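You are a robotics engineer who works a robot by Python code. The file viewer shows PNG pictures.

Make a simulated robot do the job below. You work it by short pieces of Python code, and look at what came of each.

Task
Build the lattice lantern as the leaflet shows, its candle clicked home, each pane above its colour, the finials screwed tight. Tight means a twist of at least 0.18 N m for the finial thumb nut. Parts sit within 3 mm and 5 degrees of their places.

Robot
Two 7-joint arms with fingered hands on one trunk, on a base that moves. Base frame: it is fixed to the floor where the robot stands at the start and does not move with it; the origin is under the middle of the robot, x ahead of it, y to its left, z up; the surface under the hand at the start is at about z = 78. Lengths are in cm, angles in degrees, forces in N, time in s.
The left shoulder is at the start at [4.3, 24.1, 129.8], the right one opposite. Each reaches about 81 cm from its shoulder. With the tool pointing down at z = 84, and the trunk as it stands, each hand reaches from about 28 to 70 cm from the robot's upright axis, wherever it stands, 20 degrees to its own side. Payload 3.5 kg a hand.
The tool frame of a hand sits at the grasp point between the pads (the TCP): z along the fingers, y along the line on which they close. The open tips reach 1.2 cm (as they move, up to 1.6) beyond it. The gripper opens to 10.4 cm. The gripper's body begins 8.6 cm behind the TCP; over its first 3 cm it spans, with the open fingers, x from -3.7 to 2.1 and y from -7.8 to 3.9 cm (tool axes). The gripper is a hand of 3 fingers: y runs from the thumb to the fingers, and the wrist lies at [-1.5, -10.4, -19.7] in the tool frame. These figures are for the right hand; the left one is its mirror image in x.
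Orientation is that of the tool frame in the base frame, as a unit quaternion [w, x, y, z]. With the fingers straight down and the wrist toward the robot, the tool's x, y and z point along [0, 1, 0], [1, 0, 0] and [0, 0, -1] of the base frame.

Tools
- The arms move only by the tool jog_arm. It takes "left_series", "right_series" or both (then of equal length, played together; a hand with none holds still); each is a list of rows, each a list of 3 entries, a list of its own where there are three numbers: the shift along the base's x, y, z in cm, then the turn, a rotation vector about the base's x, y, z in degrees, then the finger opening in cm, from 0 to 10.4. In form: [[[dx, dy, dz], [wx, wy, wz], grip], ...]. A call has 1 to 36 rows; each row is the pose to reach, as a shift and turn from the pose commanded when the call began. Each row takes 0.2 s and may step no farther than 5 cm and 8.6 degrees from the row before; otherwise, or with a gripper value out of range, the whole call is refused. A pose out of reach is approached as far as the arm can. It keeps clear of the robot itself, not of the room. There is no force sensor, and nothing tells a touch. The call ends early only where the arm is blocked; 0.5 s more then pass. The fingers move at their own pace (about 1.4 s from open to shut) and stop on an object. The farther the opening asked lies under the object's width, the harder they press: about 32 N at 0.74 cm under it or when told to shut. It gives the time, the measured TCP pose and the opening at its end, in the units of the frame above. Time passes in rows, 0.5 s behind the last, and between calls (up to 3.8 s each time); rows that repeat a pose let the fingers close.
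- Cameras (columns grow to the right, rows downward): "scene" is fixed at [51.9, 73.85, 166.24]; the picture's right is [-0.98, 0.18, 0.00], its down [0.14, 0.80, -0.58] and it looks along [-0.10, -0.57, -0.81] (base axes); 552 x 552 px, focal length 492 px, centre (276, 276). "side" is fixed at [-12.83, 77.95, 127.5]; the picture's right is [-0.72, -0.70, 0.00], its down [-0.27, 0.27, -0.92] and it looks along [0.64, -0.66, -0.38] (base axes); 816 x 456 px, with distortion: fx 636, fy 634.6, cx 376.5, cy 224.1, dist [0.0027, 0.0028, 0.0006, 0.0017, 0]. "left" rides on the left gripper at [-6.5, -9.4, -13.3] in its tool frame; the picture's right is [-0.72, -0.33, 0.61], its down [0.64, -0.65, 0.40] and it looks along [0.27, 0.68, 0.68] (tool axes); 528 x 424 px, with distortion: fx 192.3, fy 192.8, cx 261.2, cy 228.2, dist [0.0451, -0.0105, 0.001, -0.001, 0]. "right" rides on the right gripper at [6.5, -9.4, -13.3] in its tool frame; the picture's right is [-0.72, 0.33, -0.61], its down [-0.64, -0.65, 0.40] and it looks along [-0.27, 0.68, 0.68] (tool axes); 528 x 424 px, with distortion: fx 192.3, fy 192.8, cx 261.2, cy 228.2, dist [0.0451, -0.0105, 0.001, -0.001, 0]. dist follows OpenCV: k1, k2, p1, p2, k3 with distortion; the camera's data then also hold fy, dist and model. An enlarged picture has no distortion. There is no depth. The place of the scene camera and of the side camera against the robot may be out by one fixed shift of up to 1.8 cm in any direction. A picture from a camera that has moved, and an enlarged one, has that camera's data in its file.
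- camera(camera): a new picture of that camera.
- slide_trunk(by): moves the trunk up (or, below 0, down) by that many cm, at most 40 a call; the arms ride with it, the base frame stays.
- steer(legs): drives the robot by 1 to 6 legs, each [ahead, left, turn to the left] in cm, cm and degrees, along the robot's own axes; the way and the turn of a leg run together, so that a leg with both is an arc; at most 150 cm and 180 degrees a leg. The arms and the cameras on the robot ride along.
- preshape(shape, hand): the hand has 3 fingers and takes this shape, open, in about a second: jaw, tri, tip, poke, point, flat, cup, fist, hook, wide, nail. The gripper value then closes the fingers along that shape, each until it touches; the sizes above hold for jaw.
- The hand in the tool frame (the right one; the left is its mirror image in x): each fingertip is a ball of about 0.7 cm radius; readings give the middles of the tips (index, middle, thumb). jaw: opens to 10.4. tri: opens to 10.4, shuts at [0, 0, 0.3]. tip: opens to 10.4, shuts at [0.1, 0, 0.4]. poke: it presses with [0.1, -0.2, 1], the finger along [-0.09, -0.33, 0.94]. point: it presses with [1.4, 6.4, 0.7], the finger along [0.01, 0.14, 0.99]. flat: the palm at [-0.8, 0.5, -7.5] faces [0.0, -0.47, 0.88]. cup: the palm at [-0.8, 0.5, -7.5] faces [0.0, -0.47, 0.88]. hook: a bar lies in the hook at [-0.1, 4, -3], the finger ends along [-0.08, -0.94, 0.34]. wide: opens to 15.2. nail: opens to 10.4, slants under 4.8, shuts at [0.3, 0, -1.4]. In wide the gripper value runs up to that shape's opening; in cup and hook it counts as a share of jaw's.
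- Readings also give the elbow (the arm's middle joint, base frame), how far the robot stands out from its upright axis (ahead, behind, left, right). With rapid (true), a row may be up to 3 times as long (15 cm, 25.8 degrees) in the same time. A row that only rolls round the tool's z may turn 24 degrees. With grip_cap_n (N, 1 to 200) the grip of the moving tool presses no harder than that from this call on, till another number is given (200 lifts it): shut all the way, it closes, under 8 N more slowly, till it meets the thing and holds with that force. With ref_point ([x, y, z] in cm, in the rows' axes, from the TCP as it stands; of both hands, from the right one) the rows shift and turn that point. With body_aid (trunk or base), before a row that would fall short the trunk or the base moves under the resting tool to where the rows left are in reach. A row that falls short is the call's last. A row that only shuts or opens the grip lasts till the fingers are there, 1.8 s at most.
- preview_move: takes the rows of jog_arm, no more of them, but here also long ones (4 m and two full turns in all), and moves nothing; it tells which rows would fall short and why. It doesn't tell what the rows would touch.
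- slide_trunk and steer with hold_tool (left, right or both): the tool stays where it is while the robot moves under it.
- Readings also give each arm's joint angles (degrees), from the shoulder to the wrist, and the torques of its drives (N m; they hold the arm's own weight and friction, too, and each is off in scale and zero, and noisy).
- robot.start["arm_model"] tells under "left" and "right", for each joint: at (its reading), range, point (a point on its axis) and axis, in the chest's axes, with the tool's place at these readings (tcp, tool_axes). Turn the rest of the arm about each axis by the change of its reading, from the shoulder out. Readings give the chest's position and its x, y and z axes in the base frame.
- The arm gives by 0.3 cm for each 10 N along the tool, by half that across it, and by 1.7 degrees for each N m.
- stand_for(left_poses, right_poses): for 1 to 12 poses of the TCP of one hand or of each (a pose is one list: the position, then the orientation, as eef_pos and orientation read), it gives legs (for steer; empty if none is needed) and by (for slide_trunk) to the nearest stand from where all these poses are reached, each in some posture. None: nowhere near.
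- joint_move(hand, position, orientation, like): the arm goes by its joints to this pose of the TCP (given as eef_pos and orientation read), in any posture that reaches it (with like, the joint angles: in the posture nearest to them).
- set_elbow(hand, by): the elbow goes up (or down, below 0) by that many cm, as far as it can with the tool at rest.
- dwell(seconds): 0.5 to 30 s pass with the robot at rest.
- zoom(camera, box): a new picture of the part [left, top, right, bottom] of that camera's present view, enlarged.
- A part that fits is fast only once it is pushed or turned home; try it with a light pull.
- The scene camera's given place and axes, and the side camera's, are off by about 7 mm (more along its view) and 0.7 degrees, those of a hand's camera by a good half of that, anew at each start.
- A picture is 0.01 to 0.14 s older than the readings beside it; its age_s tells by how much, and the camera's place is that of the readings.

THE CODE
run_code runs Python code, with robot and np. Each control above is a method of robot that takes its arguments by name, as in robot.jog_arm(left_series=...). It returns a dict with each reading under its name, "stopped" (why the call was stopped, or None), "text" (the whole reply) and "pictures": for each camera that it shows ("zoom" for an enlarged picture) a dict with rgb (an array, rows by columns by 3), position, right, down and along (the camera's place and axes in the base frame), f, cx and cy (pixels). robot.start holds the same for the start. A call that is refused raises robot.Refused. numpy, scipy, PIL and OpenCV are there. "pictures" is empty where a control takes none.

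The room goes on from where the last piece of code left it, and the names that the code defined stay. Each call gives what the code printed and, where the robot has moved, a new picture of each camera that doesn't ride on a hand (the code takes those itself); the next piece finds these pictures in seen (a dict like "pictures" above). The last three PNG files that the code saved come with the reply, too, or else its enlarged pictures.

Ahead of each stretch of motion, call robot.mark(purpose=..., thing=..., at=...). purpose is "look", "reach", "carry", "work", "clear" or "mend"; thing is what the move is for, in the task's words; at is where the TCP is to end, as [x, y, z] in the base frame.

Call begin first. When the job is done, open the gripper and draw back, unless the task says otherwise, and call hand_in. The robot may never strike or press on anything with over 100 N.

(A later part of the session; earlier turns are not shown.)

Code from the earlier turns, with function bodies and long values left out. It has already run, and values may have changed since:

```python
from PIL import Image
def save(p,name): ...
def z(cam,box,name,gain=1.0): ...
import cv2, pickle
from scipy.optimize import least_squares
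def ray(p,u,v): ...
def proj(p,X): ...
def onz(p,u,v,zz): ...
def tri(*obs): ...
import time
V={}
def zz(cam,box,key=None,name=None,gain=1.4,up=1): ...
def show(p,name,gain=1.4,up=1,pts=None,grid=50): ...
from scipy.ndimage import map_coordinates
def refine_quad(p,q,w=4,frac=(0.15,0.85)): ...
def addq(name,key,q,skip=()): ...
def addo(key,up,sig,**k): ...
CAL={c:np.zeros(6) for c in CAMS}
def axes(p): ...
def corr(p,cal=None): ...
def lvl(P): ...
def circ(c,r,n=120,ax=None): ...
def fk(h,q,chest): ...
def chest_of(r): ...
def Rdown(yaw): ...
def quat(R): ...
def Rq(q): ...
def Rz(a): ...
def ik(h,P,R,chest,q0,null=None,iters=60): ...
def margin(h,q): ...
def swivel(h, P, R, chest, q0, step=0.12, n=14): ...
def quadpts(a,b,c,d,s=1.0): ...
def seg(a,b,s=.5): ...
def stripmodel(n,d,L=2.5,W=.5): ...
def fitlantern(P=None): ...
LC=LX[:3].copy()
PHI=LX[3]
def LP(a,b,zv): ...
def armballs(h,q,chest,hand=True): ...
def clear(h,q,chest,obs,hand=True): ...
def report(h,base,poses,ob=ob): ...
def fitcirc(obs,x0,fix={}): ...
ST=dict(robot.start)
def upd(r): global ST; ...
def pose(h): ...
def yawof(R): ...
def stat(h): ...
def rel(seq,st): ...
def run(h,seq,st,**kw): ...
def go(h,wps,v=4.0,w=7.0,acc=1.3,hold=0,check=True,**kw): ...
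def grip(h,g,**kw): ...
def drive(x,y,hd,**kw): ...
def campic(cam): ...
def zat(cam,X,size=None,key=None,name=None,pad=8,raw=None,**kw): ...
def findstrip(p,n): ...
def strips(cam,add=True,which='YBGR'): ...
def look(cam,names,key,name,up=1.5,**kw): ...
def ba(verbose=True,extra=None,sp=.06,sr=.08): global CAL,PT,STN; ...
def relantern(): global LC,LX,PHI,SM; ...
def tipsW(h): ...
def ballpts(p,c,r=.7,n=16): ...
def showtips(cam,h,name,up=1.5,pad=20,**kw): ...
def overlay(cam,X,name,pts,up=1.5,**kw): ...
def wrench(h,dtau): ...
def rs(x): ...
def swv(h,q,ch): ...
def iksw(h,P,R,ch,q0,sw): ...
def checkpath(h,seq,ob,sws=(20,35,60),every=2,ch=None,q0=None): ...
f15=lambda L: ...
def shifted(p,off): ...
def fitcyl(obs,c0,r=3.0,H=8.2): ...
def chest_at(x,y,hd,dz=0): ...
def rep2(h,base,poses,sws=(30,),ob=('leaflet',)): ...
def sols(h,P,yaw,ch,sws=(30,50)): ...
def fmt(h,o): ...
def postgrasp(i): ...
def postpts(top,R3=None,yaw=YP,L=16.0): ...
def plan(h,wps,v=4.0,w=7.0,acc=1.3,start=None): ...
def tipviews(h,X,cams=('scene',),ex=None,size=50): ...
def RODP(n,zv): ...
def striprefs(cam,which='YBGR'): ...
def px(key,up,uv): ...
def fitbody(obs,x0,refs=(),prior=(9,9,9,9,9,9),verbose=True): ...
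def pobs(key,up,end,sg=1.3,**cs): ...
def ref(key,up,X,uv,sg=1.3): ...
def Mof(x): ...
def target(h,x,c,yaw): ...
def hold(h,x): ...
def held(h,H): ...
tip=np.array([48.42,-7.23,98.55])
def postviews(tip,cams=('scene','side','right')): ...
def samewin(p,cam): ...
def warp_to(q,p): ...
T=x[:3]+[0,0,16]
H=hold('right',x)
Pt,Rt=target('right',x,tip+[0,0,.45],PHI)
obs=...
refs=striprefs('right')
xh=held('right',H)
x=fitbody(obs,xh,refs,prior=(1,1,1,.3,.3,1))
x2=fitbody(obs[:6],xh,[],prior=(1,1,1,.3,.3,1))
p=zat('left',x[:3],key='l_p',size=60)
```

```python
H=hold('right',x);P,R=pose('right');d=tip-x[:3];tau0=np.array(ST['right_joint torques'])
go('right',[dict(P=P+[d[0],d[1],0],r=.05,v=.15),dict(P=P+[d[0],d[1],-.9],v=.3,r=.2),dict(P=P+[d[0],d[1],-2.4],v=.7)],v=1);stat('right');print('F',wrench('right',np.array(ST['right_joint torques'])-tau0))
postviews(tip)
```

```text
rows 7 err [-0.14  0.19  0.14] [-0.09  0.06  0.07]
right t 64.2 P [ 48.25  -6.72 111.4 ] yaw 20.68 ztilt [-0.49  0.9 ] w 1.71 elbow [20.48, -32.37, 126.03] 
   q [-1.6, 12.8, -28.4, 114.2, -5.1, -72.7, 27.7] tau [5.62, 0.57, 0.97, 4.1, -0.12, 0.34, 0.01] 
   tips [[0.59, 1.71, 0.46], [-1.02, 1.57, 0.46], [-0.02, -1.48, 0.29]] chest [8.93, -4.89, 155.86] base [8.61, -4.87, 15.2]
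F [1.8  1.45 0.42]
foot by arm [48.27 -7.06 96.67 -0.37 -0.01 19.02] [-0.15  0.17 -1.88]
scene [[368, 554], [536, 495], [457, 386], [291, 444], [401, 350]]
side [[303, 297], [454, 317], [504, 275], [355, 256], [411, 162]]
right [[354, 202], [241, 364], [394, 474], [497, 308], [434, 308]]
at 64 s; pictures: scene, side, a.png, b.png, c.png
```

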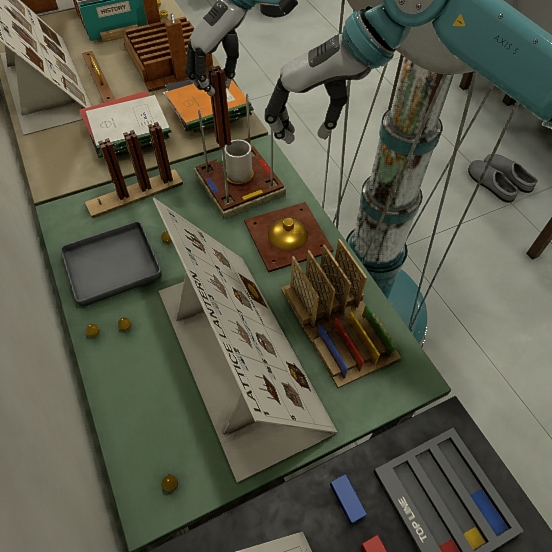

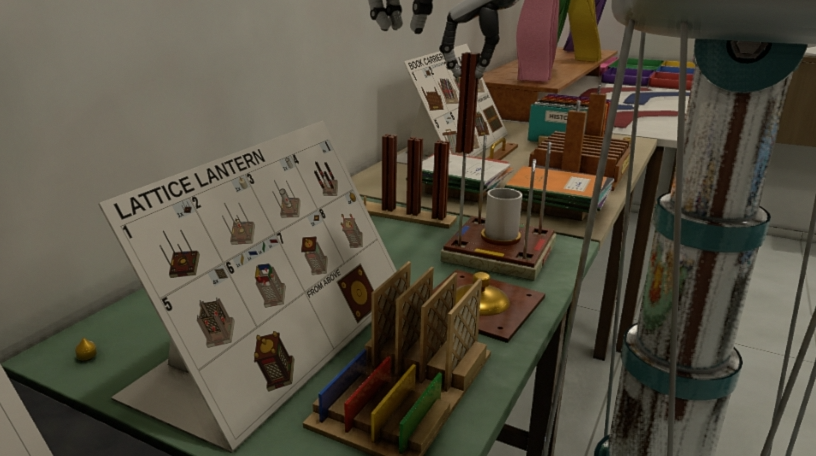

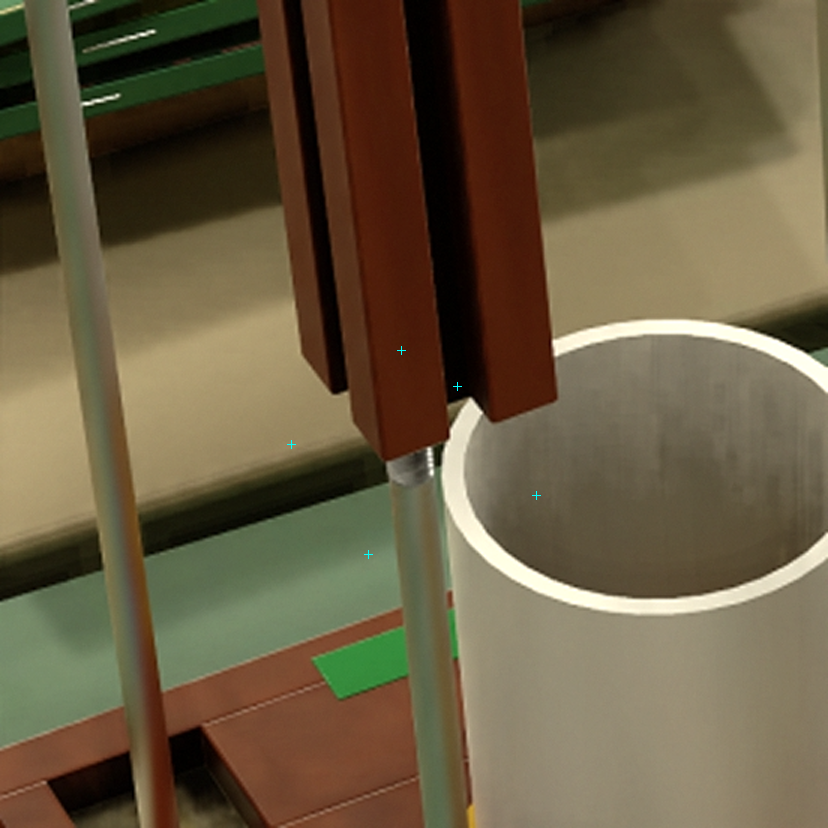

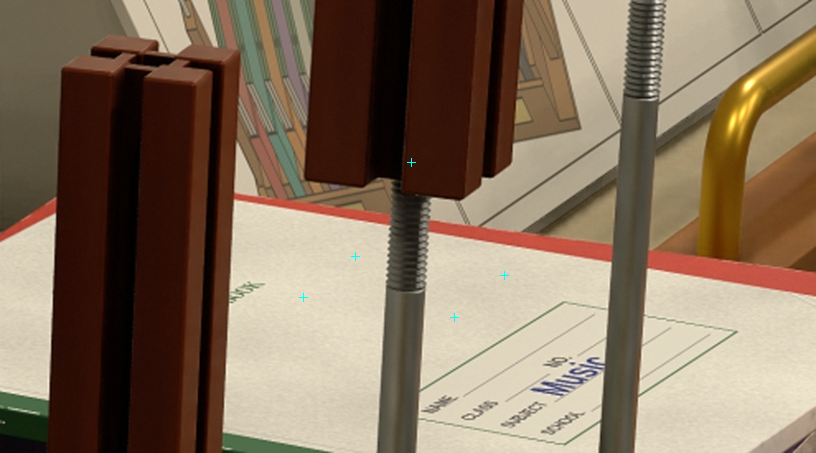

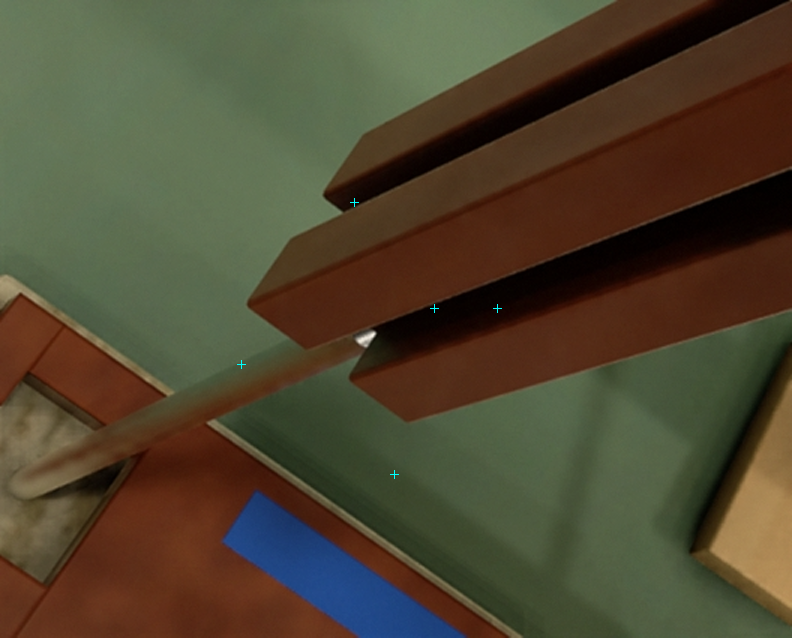

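```python
T=tip+[0,0,16]
p=zat('scene',T,key='s_pt',size=60,name='a.png',up=1.5)
p=zat('side',T,key='d_pt',size=70,name='b.png')
p=zat('left',tip,key='l_p',size=60,name='c.png',up=1.5)
```

```text
at 64 s; pictures: a.png, b.png, c.png
```

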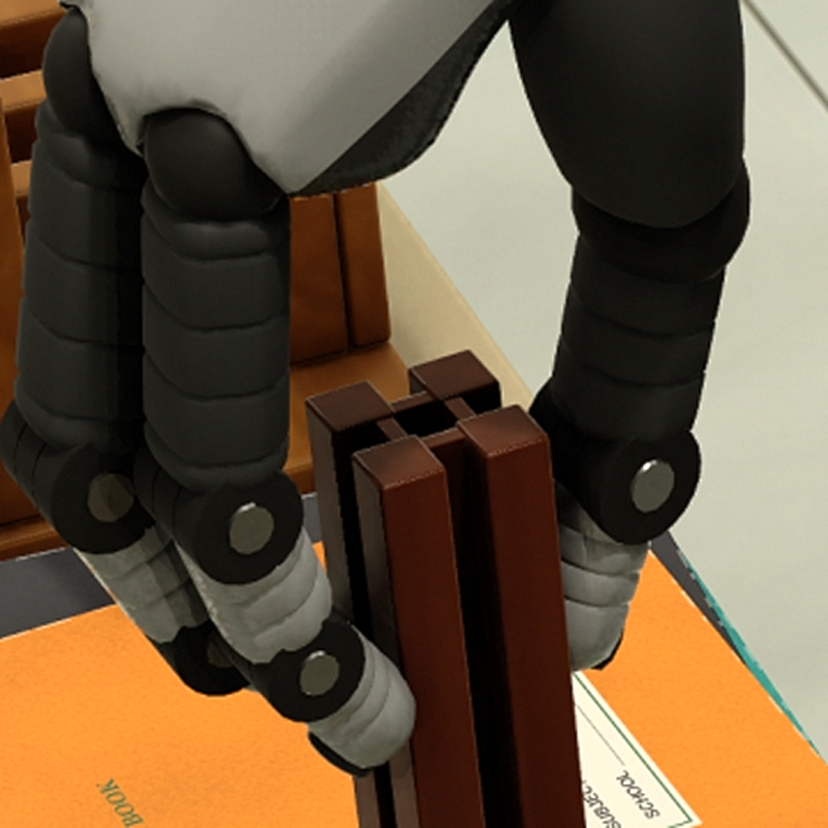

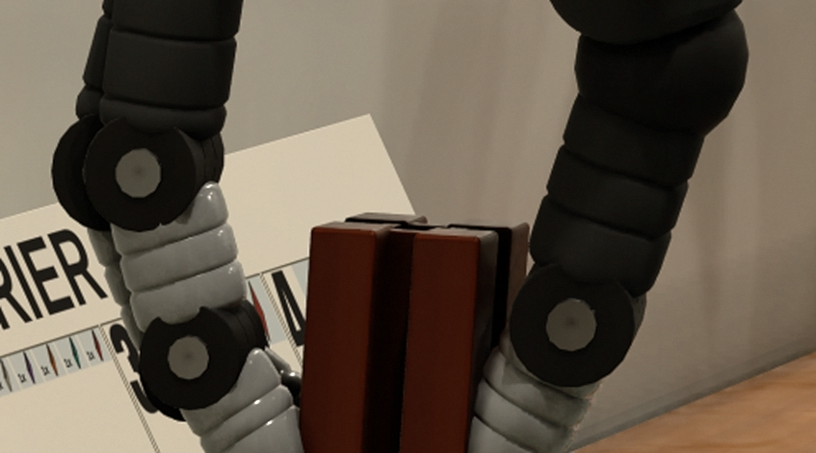

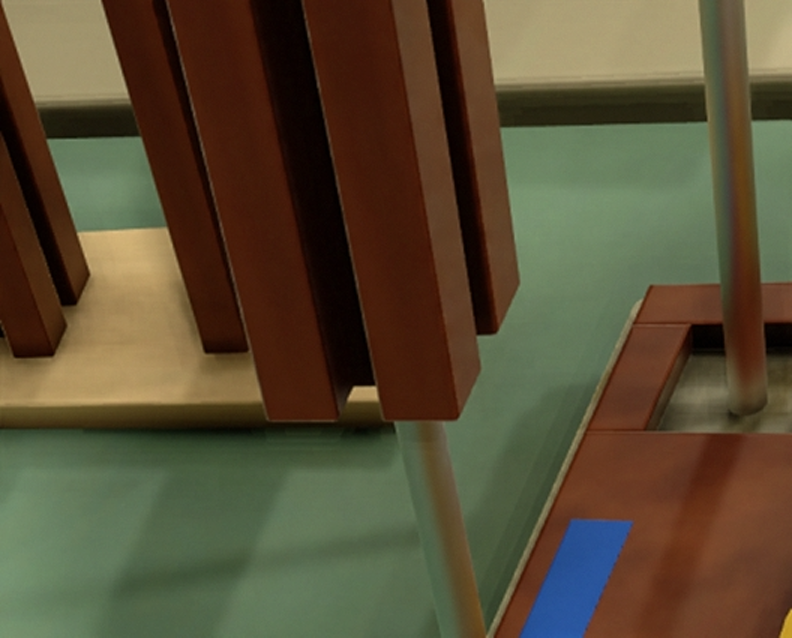

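```python
obs=pobs('sc_p',1.5,0,c0=(384,461),c1=(557,399),c3=(302,353))+pobs('s_pt',1.5,1,c0=(383,490),c1=(548,436),c2=(469,349),c3=(305,399))+pobs('si_p',1,0,2,c0=(305,180),c1=(463,200),c2=(511,161))+pobs('d_pt',1,1,2,c0=(311,227),c1=(478,238),c2=(528,224))+pobs('ri_p',1.5,0,c1=(246,302),c0=(364,133),c2=(407,422))+pobs('l_p',1.5,0,c0=(266,421),c1=(459,420),c2=(520,283))
refs=striprefs('left')+striprefs('right');print(len(refs))
x=fitbody(obs,[*tip,0,0,PHI],refs);print('foot rel rod',Rz(-PHI)@(x[:3]-tip))
p=V['l_p'];show(p,'a.png',up=1.5,pts=proj(corr(p),np.concatenate([postpts(x[:3]+[0,0,16],yaw=x[5])[4:],seg(tip,tip-[0,0,6],1)])))
p=zat('right',[tip,tip-[0,0,17.8]],pad=10);show(p,'b.png',up=1.5,pts=proj(corr(p),np.concatenate([postpts(x[:3]+[0,0,16],yaw=x[5])[4:],seg(tip,tip-[0,0,17.8],1.5)])))
```

```text
20
fit [48.09 -6.7  98.57  1.61  0.47 19.02] sd [0.02 0.03 0.03 0.11 0.07 0.3 ] 
  res [0.9 2.1 1.8 2.2 1.3 0.6 2.2 2.3 1.  1.3 1.5 1.5 2.2 0.9 1.3 1.9 3.5 1.2 1.6 0.  0.1 0.3 0.1 0.4 0.4]
foot rel rod [-0.14  0.61  0.02]
at 64 s; pictures: a.png, b.png
```

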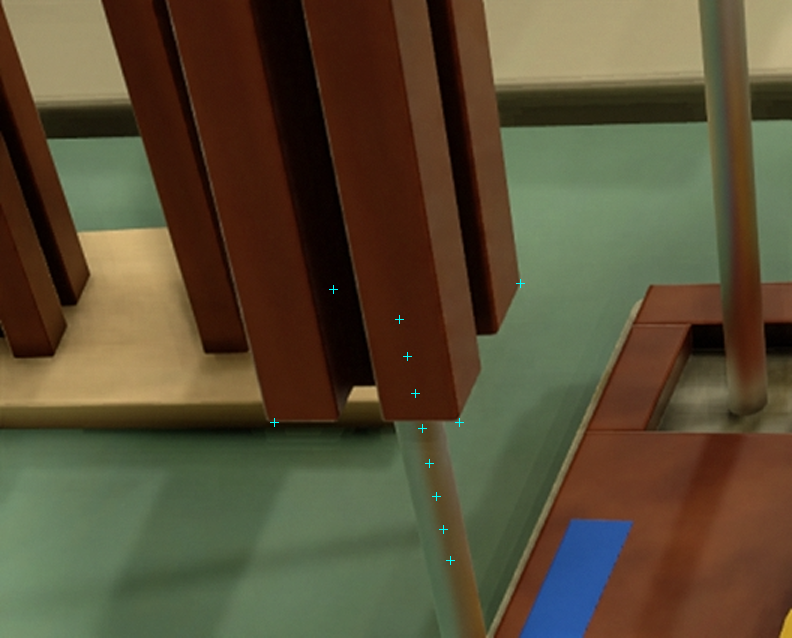

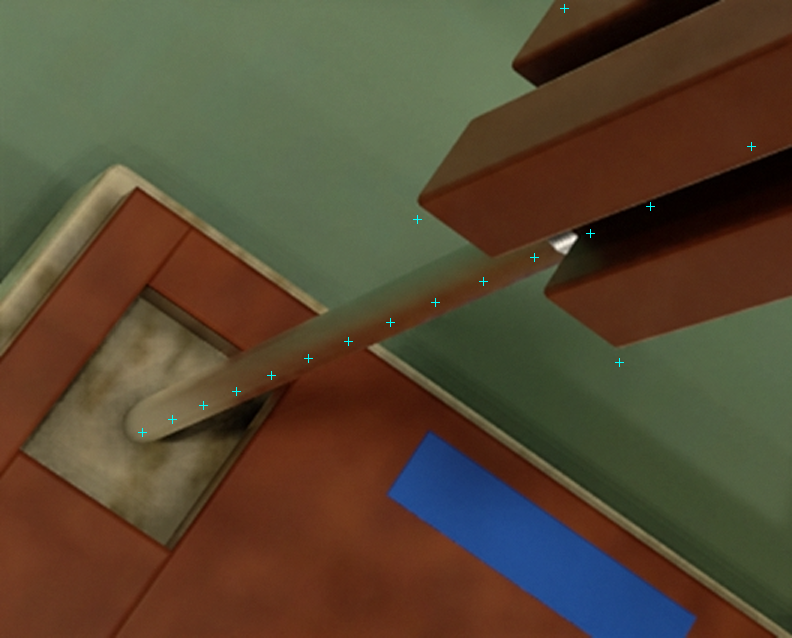

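```python
def boxedges(boxes,step=.12):
    X=[];T=[]
    for c,hs in boxes:
        c=np.array(c,float);hs=np.array(hs,float)
        for ax in range(3):
            o=[k for k in range(3) if k!=ax];n=max(2,int(2*hs[ax]/step));ts=np.linspace(-hs[ax]+.08,hs[ax]-.08,n) if hs[ax]>.1 else [0]
            for s1 in(-1,1):
                for s2 in(-1,1):
                    for t in ts:
                        q=np.zeros(3);q[ax]=t;q[o[0]]=s1*hs[o[0]];q[o[1]]=s2*hs[o[1]];X.append(c+q);T.append(np.eye(3)[ax])
    return np.array(X),np.array(T)
def hidden(Xm,cm,boxes,eps=.02):
    D=cm-Xm;L=np.linalg.norm(D,axis=1,keepdims=True);D=D/L;hid=np.zeros(len(Xm),bool)
    for c,hs in boxes:
        lo=np.array(c)-hs+eps;hi=np.array(c)+hs-eps
        with np.errstate(divide='ignore',invalid='ignore'):
            t1=(lo-Xm)/D;t2=(hi-Xm)/D
        tn=np.minimum(t1,t2).max(1);tf=np.maximum(t1,t2).min(1);hid|=(tf>np.maximum(tn,0))&(tn<L[:,0])
    return hid
def grads(p,s=1.0):
    k='_g%.1f'%s
    if k not in p:
        im=np.log(cv2.GaussianBlur(np.asarray(p['rgb']).astype('float32'),(0,0),s)+12)
        p[k]=(cv2.Sobel(im,cv2.CV_32F,1,0,ksize=3)/8,cv2.Sobel(im,cv2.CV_32F,0,1,ksize=3)/8)
    return p[k]
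def gdir(p,uv,n,s=1.0):
    gx,gy=grads(p,s);sh=uv.shape[:-1];u=uv[...,0].reshape(1,-1).astype('float32');v=uv[...,1].reshape(1,-1).astype('float32')
    a=np.stack([map_coordinates(gx[...,k],[v[0],u[0]],order=1) for k in range(3)],-1).reshape(*sh,3);b=np.stack([map_coordinates(gy[...,k],[v[0],u[0]],order=1) for k in range(3)],-1).reshape(*sh,3)
    return np.linalg.norm(a*n[...,0:1]+b*n[...,1:2],axis=-1)
def track(model,pics,x0,refs=(),prior=(2,2,2,4,4,4),rng=.6,rot=4,occ=(),name='a.png',coarse=True):
    Xm,Tm,boxes=model;x=np.array(x0,float);x0=x.copy();cams=sorted(set(p['cam'] for p in pics)|set(r[0]['cam'] for r in refs));nu=np.zeros(6*len(cams))
    def cals(nu): return {c:CAL[c]+nu[6*i:6*i+6] for i,c in enumerate(cams)}
    def pri(nu): return np.concatenate([nu[6*i:6*i+6]/(([.09]*3+[.17]*3) if c in('left','right') else ([.02]*3+[.01]*3)) for i,c in enumerate(cams)])
    def rref(cal): return [((proj(corr(p,cal),X)-uv)/sg) for p,X,uv,sg in refs]
    if refs: nu=least_squares(lambda n:np.concatenate(rref(cals(n))+[pri(n)]),nu).x
    def vis(p,x,cal):
        c=corr(p,cal);M=Mof(x);W=x[:3]+Xm@M.T;ok=~hidden(Xm,M.T@(c['position']-x[:3]),boxes)
        if occ: ok&=~hidden((W-LC)@Rz(PHI),Rz(-PHI)@(c['position']-LC),occ)
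        uv=proj(c,W);Hh,Ww=p['rgb'].shape[:2];ok&=(uv>4).all(1)&(uv<[Ww-5,Hh-5]).all(1)
        i=np.where(ok)[0]
        if len(i)>500: i=i[np.linspace(0,len(i)-1,500).astype(int)]
        if len(i)<3: return i,None,None,None
        t=proj(c,W[i]+.05*Tm[i]@M.T)-uv[i];t/=np.linalg.norm(t,axis=1,keepdims=True)+1e-9
        return i,uv[i],np.stack([-t[:,1],t[:,0]],1),c['f']/((x[:3]-c['position'])@c['along'])
    for it,w in enumerate((3,4,3,2.5)):
        C=[];cal=cals(nu)
        for p in pics:
            i,uv,n,sc_=vis(p,x,cal)
            if uv is None: continue
            if it==0 and coarse:
                gx,gy=grads(p,1.5);Hh,Ww=gx.shape[:2];ang=np.arange(12)*np.pi/12
                G=np.stack([np.minimum(np.linalg.norm(gx*np.cos(a)+gy*np.sin(a),axis=2),.12) for a in ang]);b=np.round(np.arctan2(n[:,1],n[:,0])/(np.pi/12)).astype(int)%12
                wt=1/np.sqrt(np.array([np.sum(np.abs(n@k)>.94) for k in n]))
                r=int(rng*sc_)+2;d=np.arange(-r,r+1,2 if r>14 else 1);best=(-1,);m=uv.mean(0)
                for a in np.radians(np.arange(-rot,rot+.1,.5)):
                    q=m+(uv-m)@np.array([[np.cos(a),np.sin(a)],[-np.sin(a),np.cos(a)]])
                    U=np.clip(np.round(q[:,0,None]+d).astype(int),0,Ww-1);Vv=np.clip(np.round(q[:,1,None]+d).astype(int),0,Hh-1)
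                    S=np.einsum('n,nij->ij',wt,G[b[:,None,None],Vv[:,:,None],U[:,None,:]]);k=np.unravel_index(S.argmax(),S.shape)
                    if S[k]>best[0]: best=(S[k],q+[d[k[1]],d[k[0]]])
                uv=best[1]
            ts=np.arange(-w,w+.01,.5);g=gdir(p,uv[:,None]+ts[None,:,None]*n[:,None],n[:,None]);k=g.argmax(1);gm=g.max(1)
            ok=(gm>.03)&(k>0)&(k<len(ts)-1)
            C.append((p,i[ok],(uv+ts[k][:,None]*n)[ok],n[ok],np.sqrt(min(1,60/max(ok.sum(),1)))))
        def res(v):
            cal=cals(v[6:]);M=Mof(v)
            return np.concatenate([((np.atleast_2d(proj(corr(p,cal),v[:3]+Xm[i]@M.T))-uv)*n).sum(1)*wt/1.2 for p,i,uv,n,wt in C if len(i)]+rref(cal)+[pri(v[6:]),(v[:6]-x0)/prior])
        s=least_squares(res,np.concatenate([x,nu]),loss='soft_l1' if it==0 else 'cauchy',f_scale=1.0,max_nfev=25);x=s.x[:6];nu=s.x[6:]
    sd_=np.sqrt(np.diag(np.linalg.inv(s.jac.T@s.jac)))[:6];cal=cals(nu);ims=[];info=[]
    for p,i,uv,n,wt in C:
        j,q,_,_=vis(p,x,cal);im=np.ascontiguousarray(np.clip(np.asarray(p['rgb'])*1.7,0,255).astype('uint8'))
        for a in q[::2]: cv2.circle(im,(int(round(a[0])),int(round(a[1]))),1,(0,255,255),-1)
        e=((np.atleast_2d(proj(corr(p,cal),x[:3]+Xm[i]@Mof(x).T))-uv)*n).sum(1) if len(i) else np.array([9])
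        info.append(f"{p['cam']} {np.sum(np.abs(e)<1.5)}/{len(j)}");ims.append(im)
    if name:
        ims=[cv2.resize(im,(int(im.shape[1]*430/im.shape[0]),430),interpolation=cv2.INTER_AREA) for im in ims];Image.fromarray(np.hstack(ims)).save(name)
    print('track',x,'sd',sd_,info);global LASTCAL;LASTCAL=cal
    return x
PB=[([a*.72,b*.72,8],np.array([.42,.42,8])) for a in(-1,1) for b in(-1,1)]
Xe,Te=boxedges(PB);keep=(np.abs(Xe[:,:2]).max(1)>1.1)
POST=(Xe[keep],Te[keep],PB+[([0,0,8],np.array([.52,.52,8]))])
def crop(p,X,pad=40):
    uv=np.atleast_2d(proj(corr(p),X));H_,W_=p['rgb'].shape[:2];lo=np.clip(uv.min(0)-pad,0,None).astype(int);hi=np.minimum(uv.max(0)+pad,[W_,H_]).astype(int)
    q={k:v for k,v in p.items() if not k.startswith('_g')};q['rgb']=np.asarray(p['rgb'])[lo[1]:hi[1],lo[0]:hi[0]];q['cx']=p['cx']-lo[0];q['cy']=p['cy']-lo[1];return q
def seepost(x,coarse=True,cams=('scene','side','left'),**kw):
    M=Mof(x);C8=np.array([x[:3]+M@[a,b,c] for a in(-1.2,1.2) for b in(-1.2,1.2) for c in(0,16)]);lo=np.array([x[:3]+M@[a,b,c] for a in(-1.2,1.2) for b in(-1.2,1.2) for c in(0,7)]);hi=lo+M@[0,0,9]
    pics=[];refs=[]
    if 'scene' in cams: pics.append(crop(zat('scene',C8,size=100),C8))
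    if 'side' in cams: pics+=[crop(zat('side',lo,size=136),lo),crop(zat('side',hi,size=136),hi)]
    for c in('left','right'):
        if c in cams: pics.append(crop(zat(c,lo,size=100),lo));refs+=striprefs(c)
    return track(POST,pics,x,refs,coarse=coarse,**kw)
t=time.time();xt=seepost(np.array([*(tip+[0,.2,.1]),0,0,PHI]));print(time.time()-t,x)
```

```text
track [ 47.16  -5.7  100.25   1.23   0.    19.54] sd [0.07 0.08 0.14 0.38 0.28 0.21] ['scene 378/500', 'side 377/500', 'side 343/500', 'left 376/500']
24.183187246322632 [48.09 -6.7  98.57  1.61  0.47 19.02]
at 64 s; pictures: a.png
```

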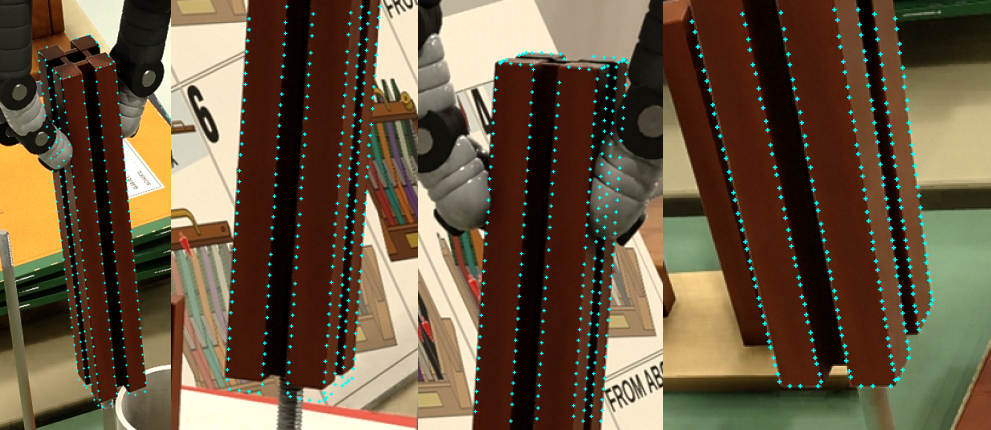

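```python
def track(model,pics,x0,refs=(),prior=(2,2,2,4,4,4),rng=.6,rot=4,occ=(),name='a.png',coarse=True,H_=430):
    Xm,Tm,boxes=model;x=np.array(x0,float);x0=x.copy();cams=sorted(set(p['cam'] for p in pics)|set(r[0]['cam'] for r in refs));nu=np.zeros(6*len(cams))
    def cals(nu): return {c:CAL[c]+nu[6*i:6*i+6] for i,c in enumerate(cams)}
    def pri(nu): return np.concatenate([nu[6*i:6*i+6]/(([.1]*3+[.17]*3) if c in('left','right') else ([.02]*3+[.008]*3)) for i,c in enumerate(cams)])
    RG={}
    for p,X,uv,sg in refs: RG.setdefault(id(p),(p,[],[],[]));g=RG[id(p)];g[1].append(X);g[2].append(uv);g[3].append(sg)
    def rref(cal): return [((np.atleast_2d(proj(corr(p,cal),np.array(X)))-np.array(uv))/np.array(sg)[:,None]).ravel() for p,X,uv,sg in RG.values()]
    if refs: nu=least_squares(lambda n:np.concatenate(rref(cals(n))+[pri(n)]),nu).x
    def vis(p,x,cal):
        c=corr(p,cal);M=Mof(x);W=x[:3]+Xm@M.T;ok=~hidden(Xm,M.T@(c['position']-x[:3]),boxes)
        if occ: ok&=~hidden((W-LC)@Rz(PHI),Rz(-PHI)@(c['position']-LC),occ)
        uv=proj(c,W);Hh,Ww=p['rgb'].shape[:2];ok&=(uv>4).all(1)&(uv<[Ww-5,Hh-5]).all(1)
        ii=[]
        for ax in range(3):
            i=np.where(ok&(Tm[:,ax]>.5))[0]
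            if len(i)>220: i=i[np.linspace(0,len(i)-1,220).astype(int)]
            ii.append(i)
        i=np.concatenate(ii)
        if len(i)<3: return i,None,None,None,None
        wt=np.concatenate([np.full(len(k),1/np.sqrt(max(len(k),25))) for k in ii])
        t=proj(c,W[i]+.05*Tm[i]@M.T)-uv[i];t/=np.linalg.norm(t,axis=1,keepdims=True)+1e-9
        return i,uv[i],np.stack([-t[:,1],t[:,0]],1),c['f']/((x[:3]-c['position'])@c['along']),wt
    for it,w in enumerate((3,4,3,2.5)):
        C=[];cal=cals(nu)
        for p in pics:
            i,uv,n,sc_,wt=vis(p,x,cal)
            if uv is None: continue
            if it==0 and coarse:
                gx,gy=grads(p,1.5);Hh,Ww=gx.shape[:2];ang=np.arange(12)*np.pi/12
                G=np.stack([np.minimum(np.linalg.norm(gx*np.cos(a)+gy*np.sin(a),axis=2),.2) for a in ang]);b=np.round(np.arctan2(n[:,1],n[:,0])/(np.pi/12)).astype(int)%12
                r=int(rng*sc_)+2;d=np.arange(-r,r+1,2 if r>14 else 1);best=(-1,);m=uv.mean(0)
                for a in np.radians(np.arange(-rot,rot+.1,.5)):
                    q=m+(uv-m)@np.array([[np.cos(a),np.sin(a)],[-np.sin(a),np.cos(a)]])
                    U=np.clip(np.round(q[:,0,None]+d).astype(int),0,Ww-1);Vv=np.clip(np.round(q[:,1,None]+d).astype(int),0,Hh-1)
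                    S=np.einsum('n,nij->ij',wt,G[b[:,None,None],Vv[:,:,None],U[:,None,:]]);k=np.unravel_index(S.argmax(),S.shape)
                    if S[k]>best[0]: best=(S[k],q+[d[k[1]],d[k[0]]])
                uv=best[1]
            ts=np.arange(-w,w+.01,.5);g=gdir(p,uv[:,None]+ts[None,:,None]*n[:,None],n[:,None]);k=g.argmax(1);gm=g.max(1)
            ok=(gm>.03)&(k>0)&(k<len(ts)-1)
            if ok.sum()>2: C.append((p,i[ok],(uv+ts[k][:,None]*n)[ok],n[ok],4*wt[ok]*np.minimum(1,gm[ok]/.12)))
        def eres(v):
            cal=cals(v[6:]);M=Mof(v);return np.concatenate([((proj(corr(p,cal),v[:3]+Xm[i]@M.T)-uv)*n).sum(1) for p,i,uv,n,wt in C])
        W0=np.concatenate([c[4] for c in C]);v=np.concatenate([x,nu]);rw=np.ones(len(W0))
        for k in range(3):
            if k or it or not coarse: e=eres(v);rw=1/np.sqrt(1+(e/(3 if it==0 and k==1 else 1.5))**2)
            f=lambda v:np.concatenate([eres(v)*W0*rw]+rref(cals(v[6:]))+[pri(v[6:]),(v[:6]-x0)/prior])
            r0=f(v);J=np.stack([(f(v+1e-4*d)-r0)/1e-4 for d in np.eye(len(v))],1);v=v-np.linalg.lstsq(J,r0,rcond=None)[0]
        x=v[:6];nu=v[6:]
    sd_=np.sqrt(np.diag(np.linalg.inv(J.T@J)))[:6];cal=cals(nu);ims=[];info=[]
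    for p,i,uv,n,wt in C:
        j,q,_,_,_=vis(p,x,cal);im=np.ascontiguousarray(np.clip(np.asarray(p['rgb'])*1.7,0,255).astype('uint8'))
        for a in q[::2]: im[int(round(a[1])):int(round(a[1]))+2,int(round(a[0])):int(round(a[0]))+2]=(0,255,255)
        e=((proj(corr(p,cal),x[:3]+Xm[i]@Mof(x).T)-uv)*n).sum(1)
        info.append(f"{p['cam']} {np.sum(np.abs(e)<1.5)}/{len(j)}");ims.append(im)
    if name:
        ims=[cv2.resize(im,(int(im.shape[1]*H_/im.shape[0]),H_),interpolation=cv2.INTER_AREA) for im in ims];Image.fromarray(np.hstack(ims)).save(name)
    print('track',x,'sd',sd_,info);global LASTCAL;LASTCAL=cal
    return x
Xe,Te=boxedges(PB,.07);keep=(np.abs(Xe[:,:2]).max(1)>1.1);POST=(Xe[keep],Te[keep],POST[2])
t=time.time();xt=seepost(np.array([*(tip+[0,.2,.1]),0,0,PHI]),cams=('scene','side','left','right'));print(time.time()-t,x)
```

```text
track [48.1  -6.7  98.56  1.62  0.38 19.05] sd [0.02 0.02 0.02 0.07 0.06 0.2 ] ['scene 221/352', 'side 191/265', 'side 174/308', 'left 193/264', 'right 200/264']
26.077104330062866 [48.09 -6.7  98.57  1.61  0.47 19.02]
at 64 s; pictures: a.png
```

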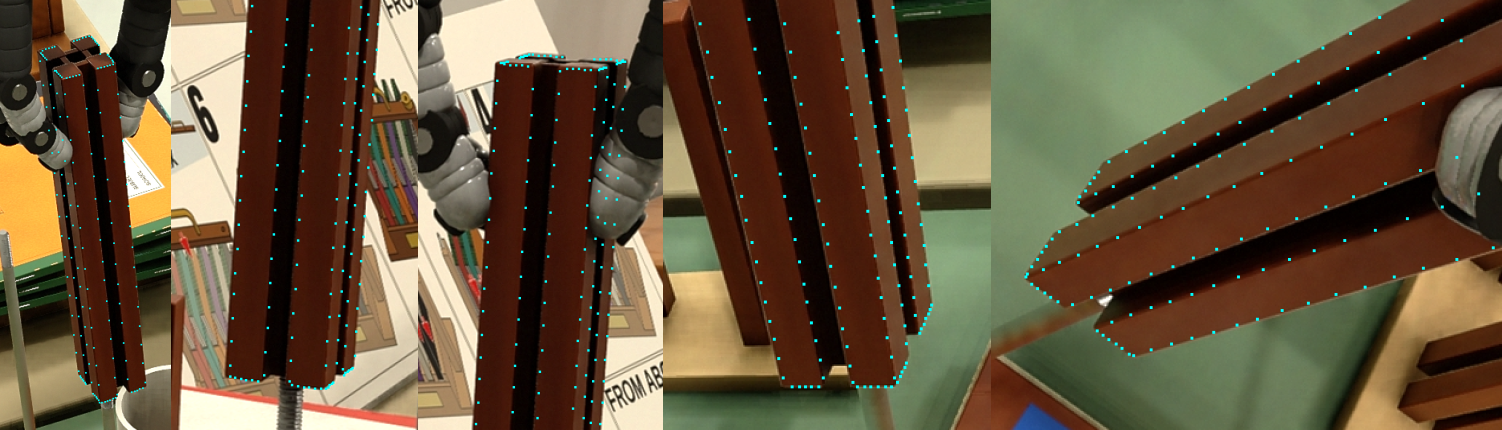

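```python
x=xt;H=hold('right',x);P,R=pose('right')
robot.mark(purpose='mend',thing='corner post',at=RODP('YB',93.5).tolist())
Pt,Rt=target('right',x,tip+[0,0,.3],PHI)
go('right',[dict(P=P+[0,0,.9],r=.3),dict(P=Pt+[0,0,.7],R=Rt,r=.3),dict(P=Pt,v=.3)],v=.7,w=1.2,hold=1);stat('right')
x=seepost(held('right',H),cams=('scene','side','left','right'));print('foot rel rod',x[:3]-tip)
```

```text
rows 6 err [-0.03 -0.   -0.25] [ 0.08 -0.23  0.03]
right t 65.7 P [ 48.46  -6.89 111.44] yaw 20.04 ztilt [ 0.11 -0.64] w 1.69 elbow [20.9, -32.06, 126.39] 
   q [-0.7, 13.1, -29.5, 113.9, -6.6, -74.1, 28.8] tau [7.02, -0.47, 0.93, 4.78, -0.27, 0.78, 0.0] 
   tips [[0.59, 1.71, 0.46], [-1.02, 1.57, 0.46], [-0.02, -1.48, 0.29]] chest [8.91, -4.81, 155.87] base [8.61, -4.87, 15.2]
track [48.45 -7.16 98.7   0.91  0.2  18.4 ] sd [0.02 0.02 0.02 0.07 0.06 0.2 ] ['scene 221/352', 'side 190/265', 'side 163/308', 'left 212/264', 'right 178/264']
foot rel rod [0.03 0.07 0.15]
at 66 s; pictures: scene, side, a.png
```

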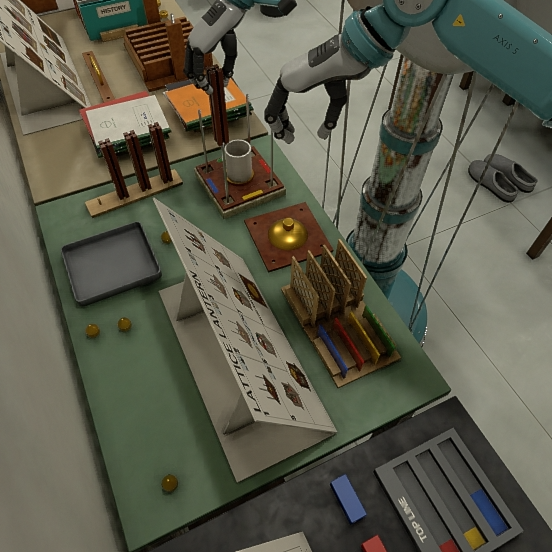

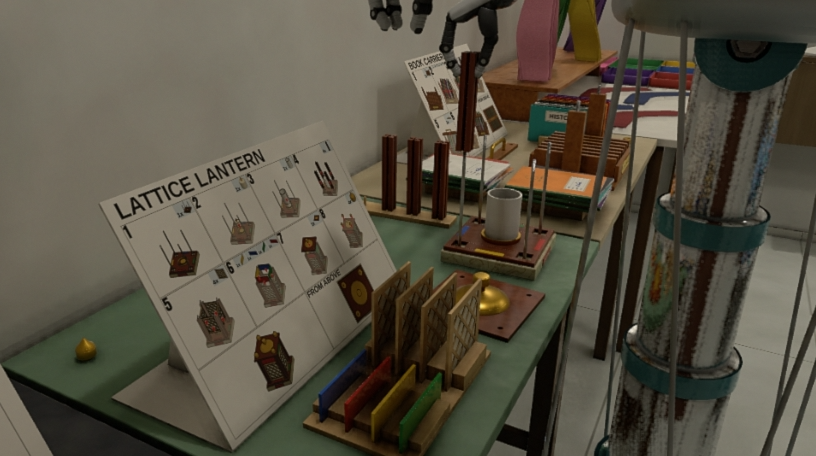

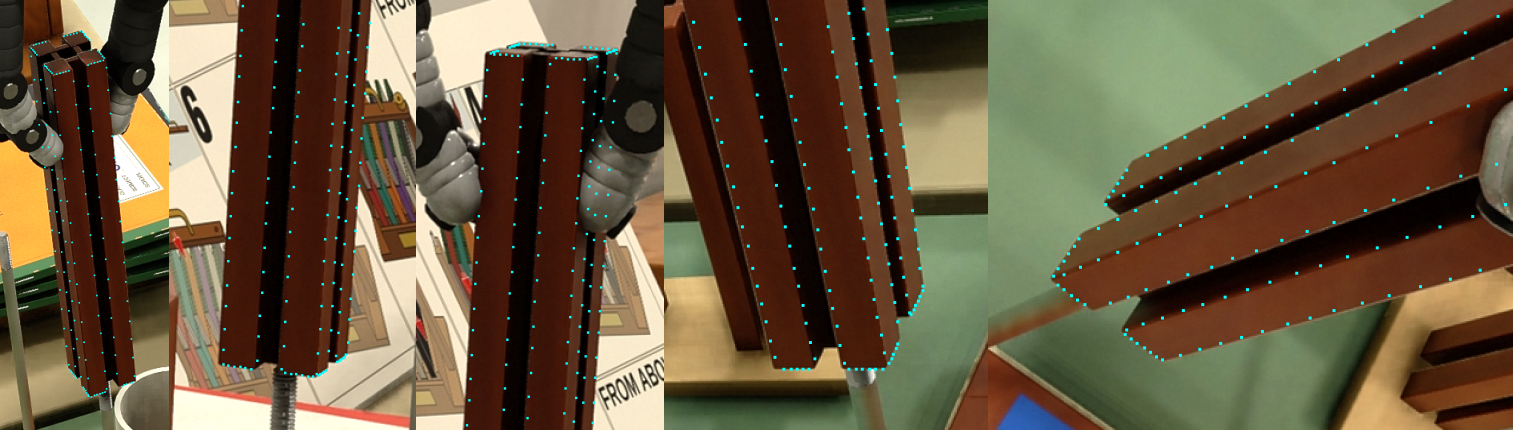

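```python
H=hold('right',x)
robot.mark(purpose='carry',thing='corner post',at=RODP('YB',93.5).tolist())
upd(robot.slide_trunk(by=-1.2));stat('right')
xh=held('right',H);x=seepost(xh+[0,0,.4,0,0,0],cams=('scene','side'),rng=.8);print('foot rel rod',x[:3]-tip,'by arm',xh[:3]-tip)
```

```text
right t 66.5 P [ 48.38  -6.85 110.44] yaw 20.04 ztilt [ 0.08 -0.48] w 1.69 elbow [17.92, -29.26, 124.19] 
   q [-4.4, 5.6, -22.8, 114.4, -9.0, -73.2, 19.4] tau [7.14, -0.57, 0.75, 4.83, -0.25, 0.84, 0.02] 
   tips [[0.59, 1.71, 0.46], [-1.02, 1.57, 0.46], [-0.02, -1.48, 0.29]] chest [8.97, -4.86, 154.61] base [8.61, -4.86, 15.2]
track [48.45 -7.21 97.47  0.98  0.2  18.6 ] sd [0.02 0.04 0.02 0.11 0.06 0.32] ['scene 233/352', 'side 195/265', 'side 180/308']
foot rel rod [ 0.03  0.02 -1.08] by arm [-0.06  0.14 -0.86]
at 66 s; pictures: scene, side, a.png
```

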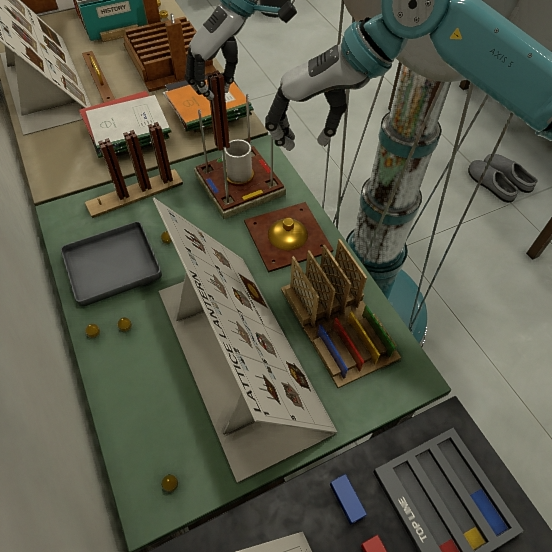

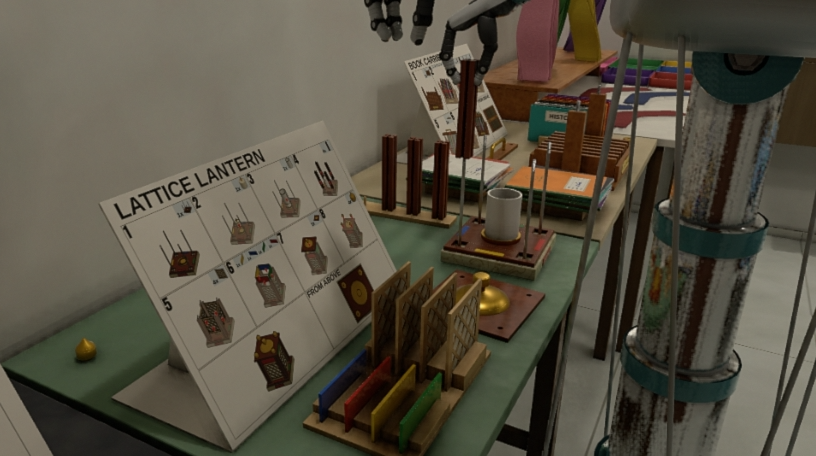

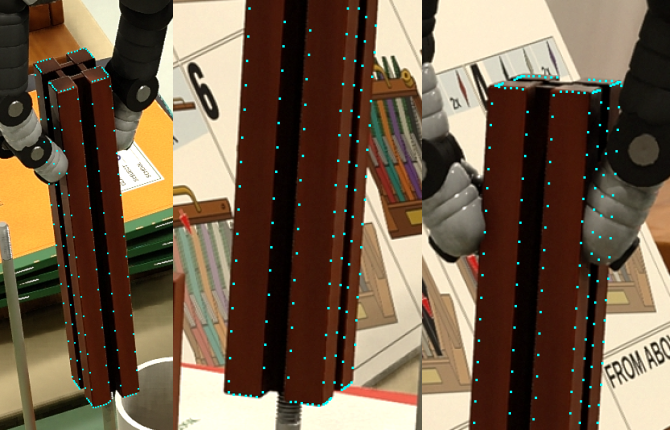

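```python
H=hold('right',x)
Pt,Rt=target('right',x,[*tip[:2],94.6],PHI)
go('right',[dict(P=Pt,R=Rt)],v=1.5,w=1)
upd(robot.slide_trunk(by=-12.5));stat('right')
xh=held('right',H);x=seepost(xh,cams=('scene','side','right'),rng=.8);print('foot',Rz(-PHI)@(x[:3]-LC),'by arm',xh[:3])
```

```text
rows 4 err [ 0.22 -0.13 -0.07] [-0.14  0.01  0.12]
right t 69.6 P [48.42 -6.77 95.06] yaw 19.95 ztilt [ 0.44 -1.57] w 1.63 elbow [17.41, -28.37, 112.01] 
   q [-6.0, 3.5, -22.2, 109.2, -12.4, -66.9, 18.9] tau [6.77, -1.01, 0.49, 4.85, -0.16, 0.88, 0.02] 
   tips [[0.59, 1.71, 0.46], [-1.02, 1.57, 0.46], [0.02, -1.43, 0.26]] chest [9.5, -4.71, 142.55] base [8.61, -4.87, 15.2]
track [48.24 -7.09 81.88  0.67  1.37 18.64] sd [0.02 0.02 0.03 0.1  0.08 0.28] ['scene 146/352', 'side 122/264', 'side 96/308', 'right 149/264']
foot [5.65 6.06 0.45] by arm [48.57 -7.38 82.1 ]
at 70 s; pictures: scene, side, a.png
```

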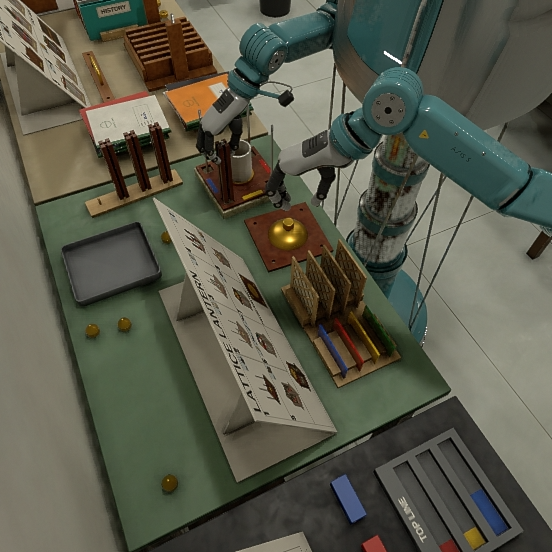

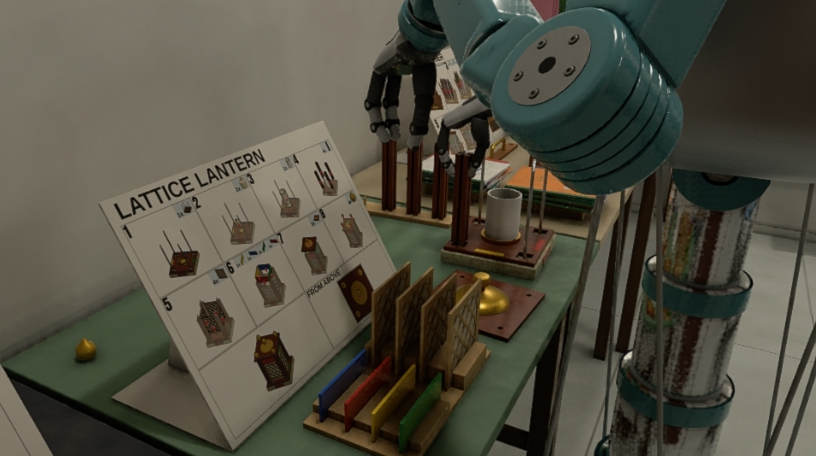

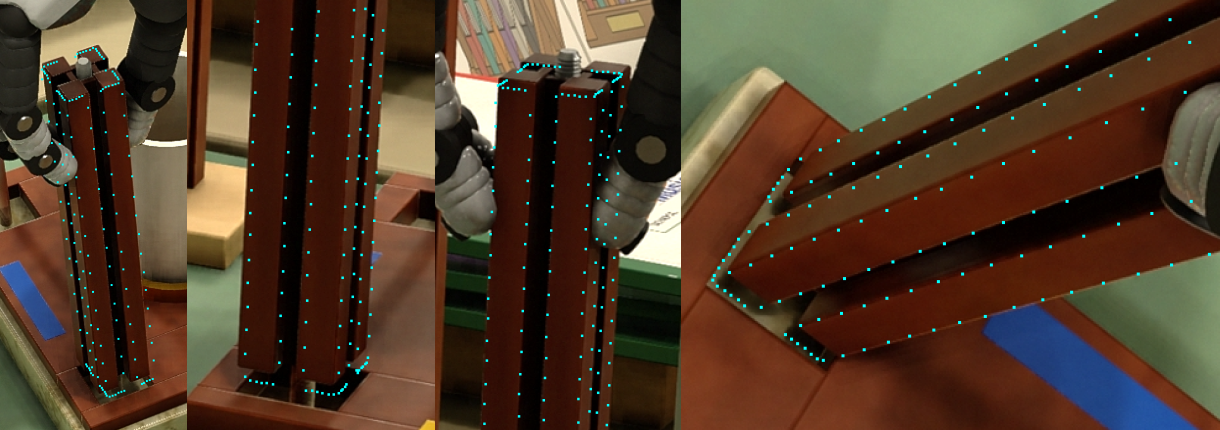

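```python
P,R=pose('right');tau0=np.array(ST['right_joint torques'])
go('right',[dict(P=P+[0,0,-1.7])],v=.7);stat('right');print('F',wrench('right',np.array(ST['right_joint torques'])-tau0))
def seatview(rod):
    ex=postpts(RODP(rod,96.65),yaw=PHI)
    p=zat('side',RODP(rod,97),size=90);a=np.ascontiguousarray(np.clip(np.asarray(p['rgb'])*1.6,0,255).astype('uint8'))
    for q in proj(corr(p),ex): cv2.drawMarker(a,(int(round(q[0])),int(round(q[1]))),(0,255,255),cv2.MARKER_CROSS,9,1)
    p=zat('side',RODP(rod,82),size=90);b=np.clip(np.asarray(p['rgb'])*1.6,0,255).astype('uint8')
    p=zat('scene',RODP(rod,82),size=50);c=cv2.resize(np.clip(np.asarray(p['rgb'])*1.6,0,255).astype('uint8'),(a.shape[0],a.shape[0]))
    Image.fromarray(np.hstack([a[:,200:620],b[:a.shape[0],200:620],c])).save('a.png')
seatview('YB')
```

```text
rows 3 err [-0.03  0.02  0.11] [ 0.07  0.09 -0.  ]
right t 70.7 P [48.39 -6.75 93.47] yaw 19.95 ztilt [ 0.35 -1.5 ] w 1.63 elbow [18.21, -30.08, 112.2] 
   q [-4.5, 7.3, -25.8, 107.0, -11.9, -65.3, 24.3] tau [5.79, 0.01, 0.91, 3.25, 0.09, 0.53, 0.0] 
   tips [[0.59, 1.71, 0.46], [-1.02, 1.57, 0.46], [0.02, -1.43, 0.26]] chest [9.45, -4.79, 142.02] base [8.61, -4.87, 15.2]
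F [-0.97  0.15  4.54]
at 71 s; pictures: scene, side, a.png
```

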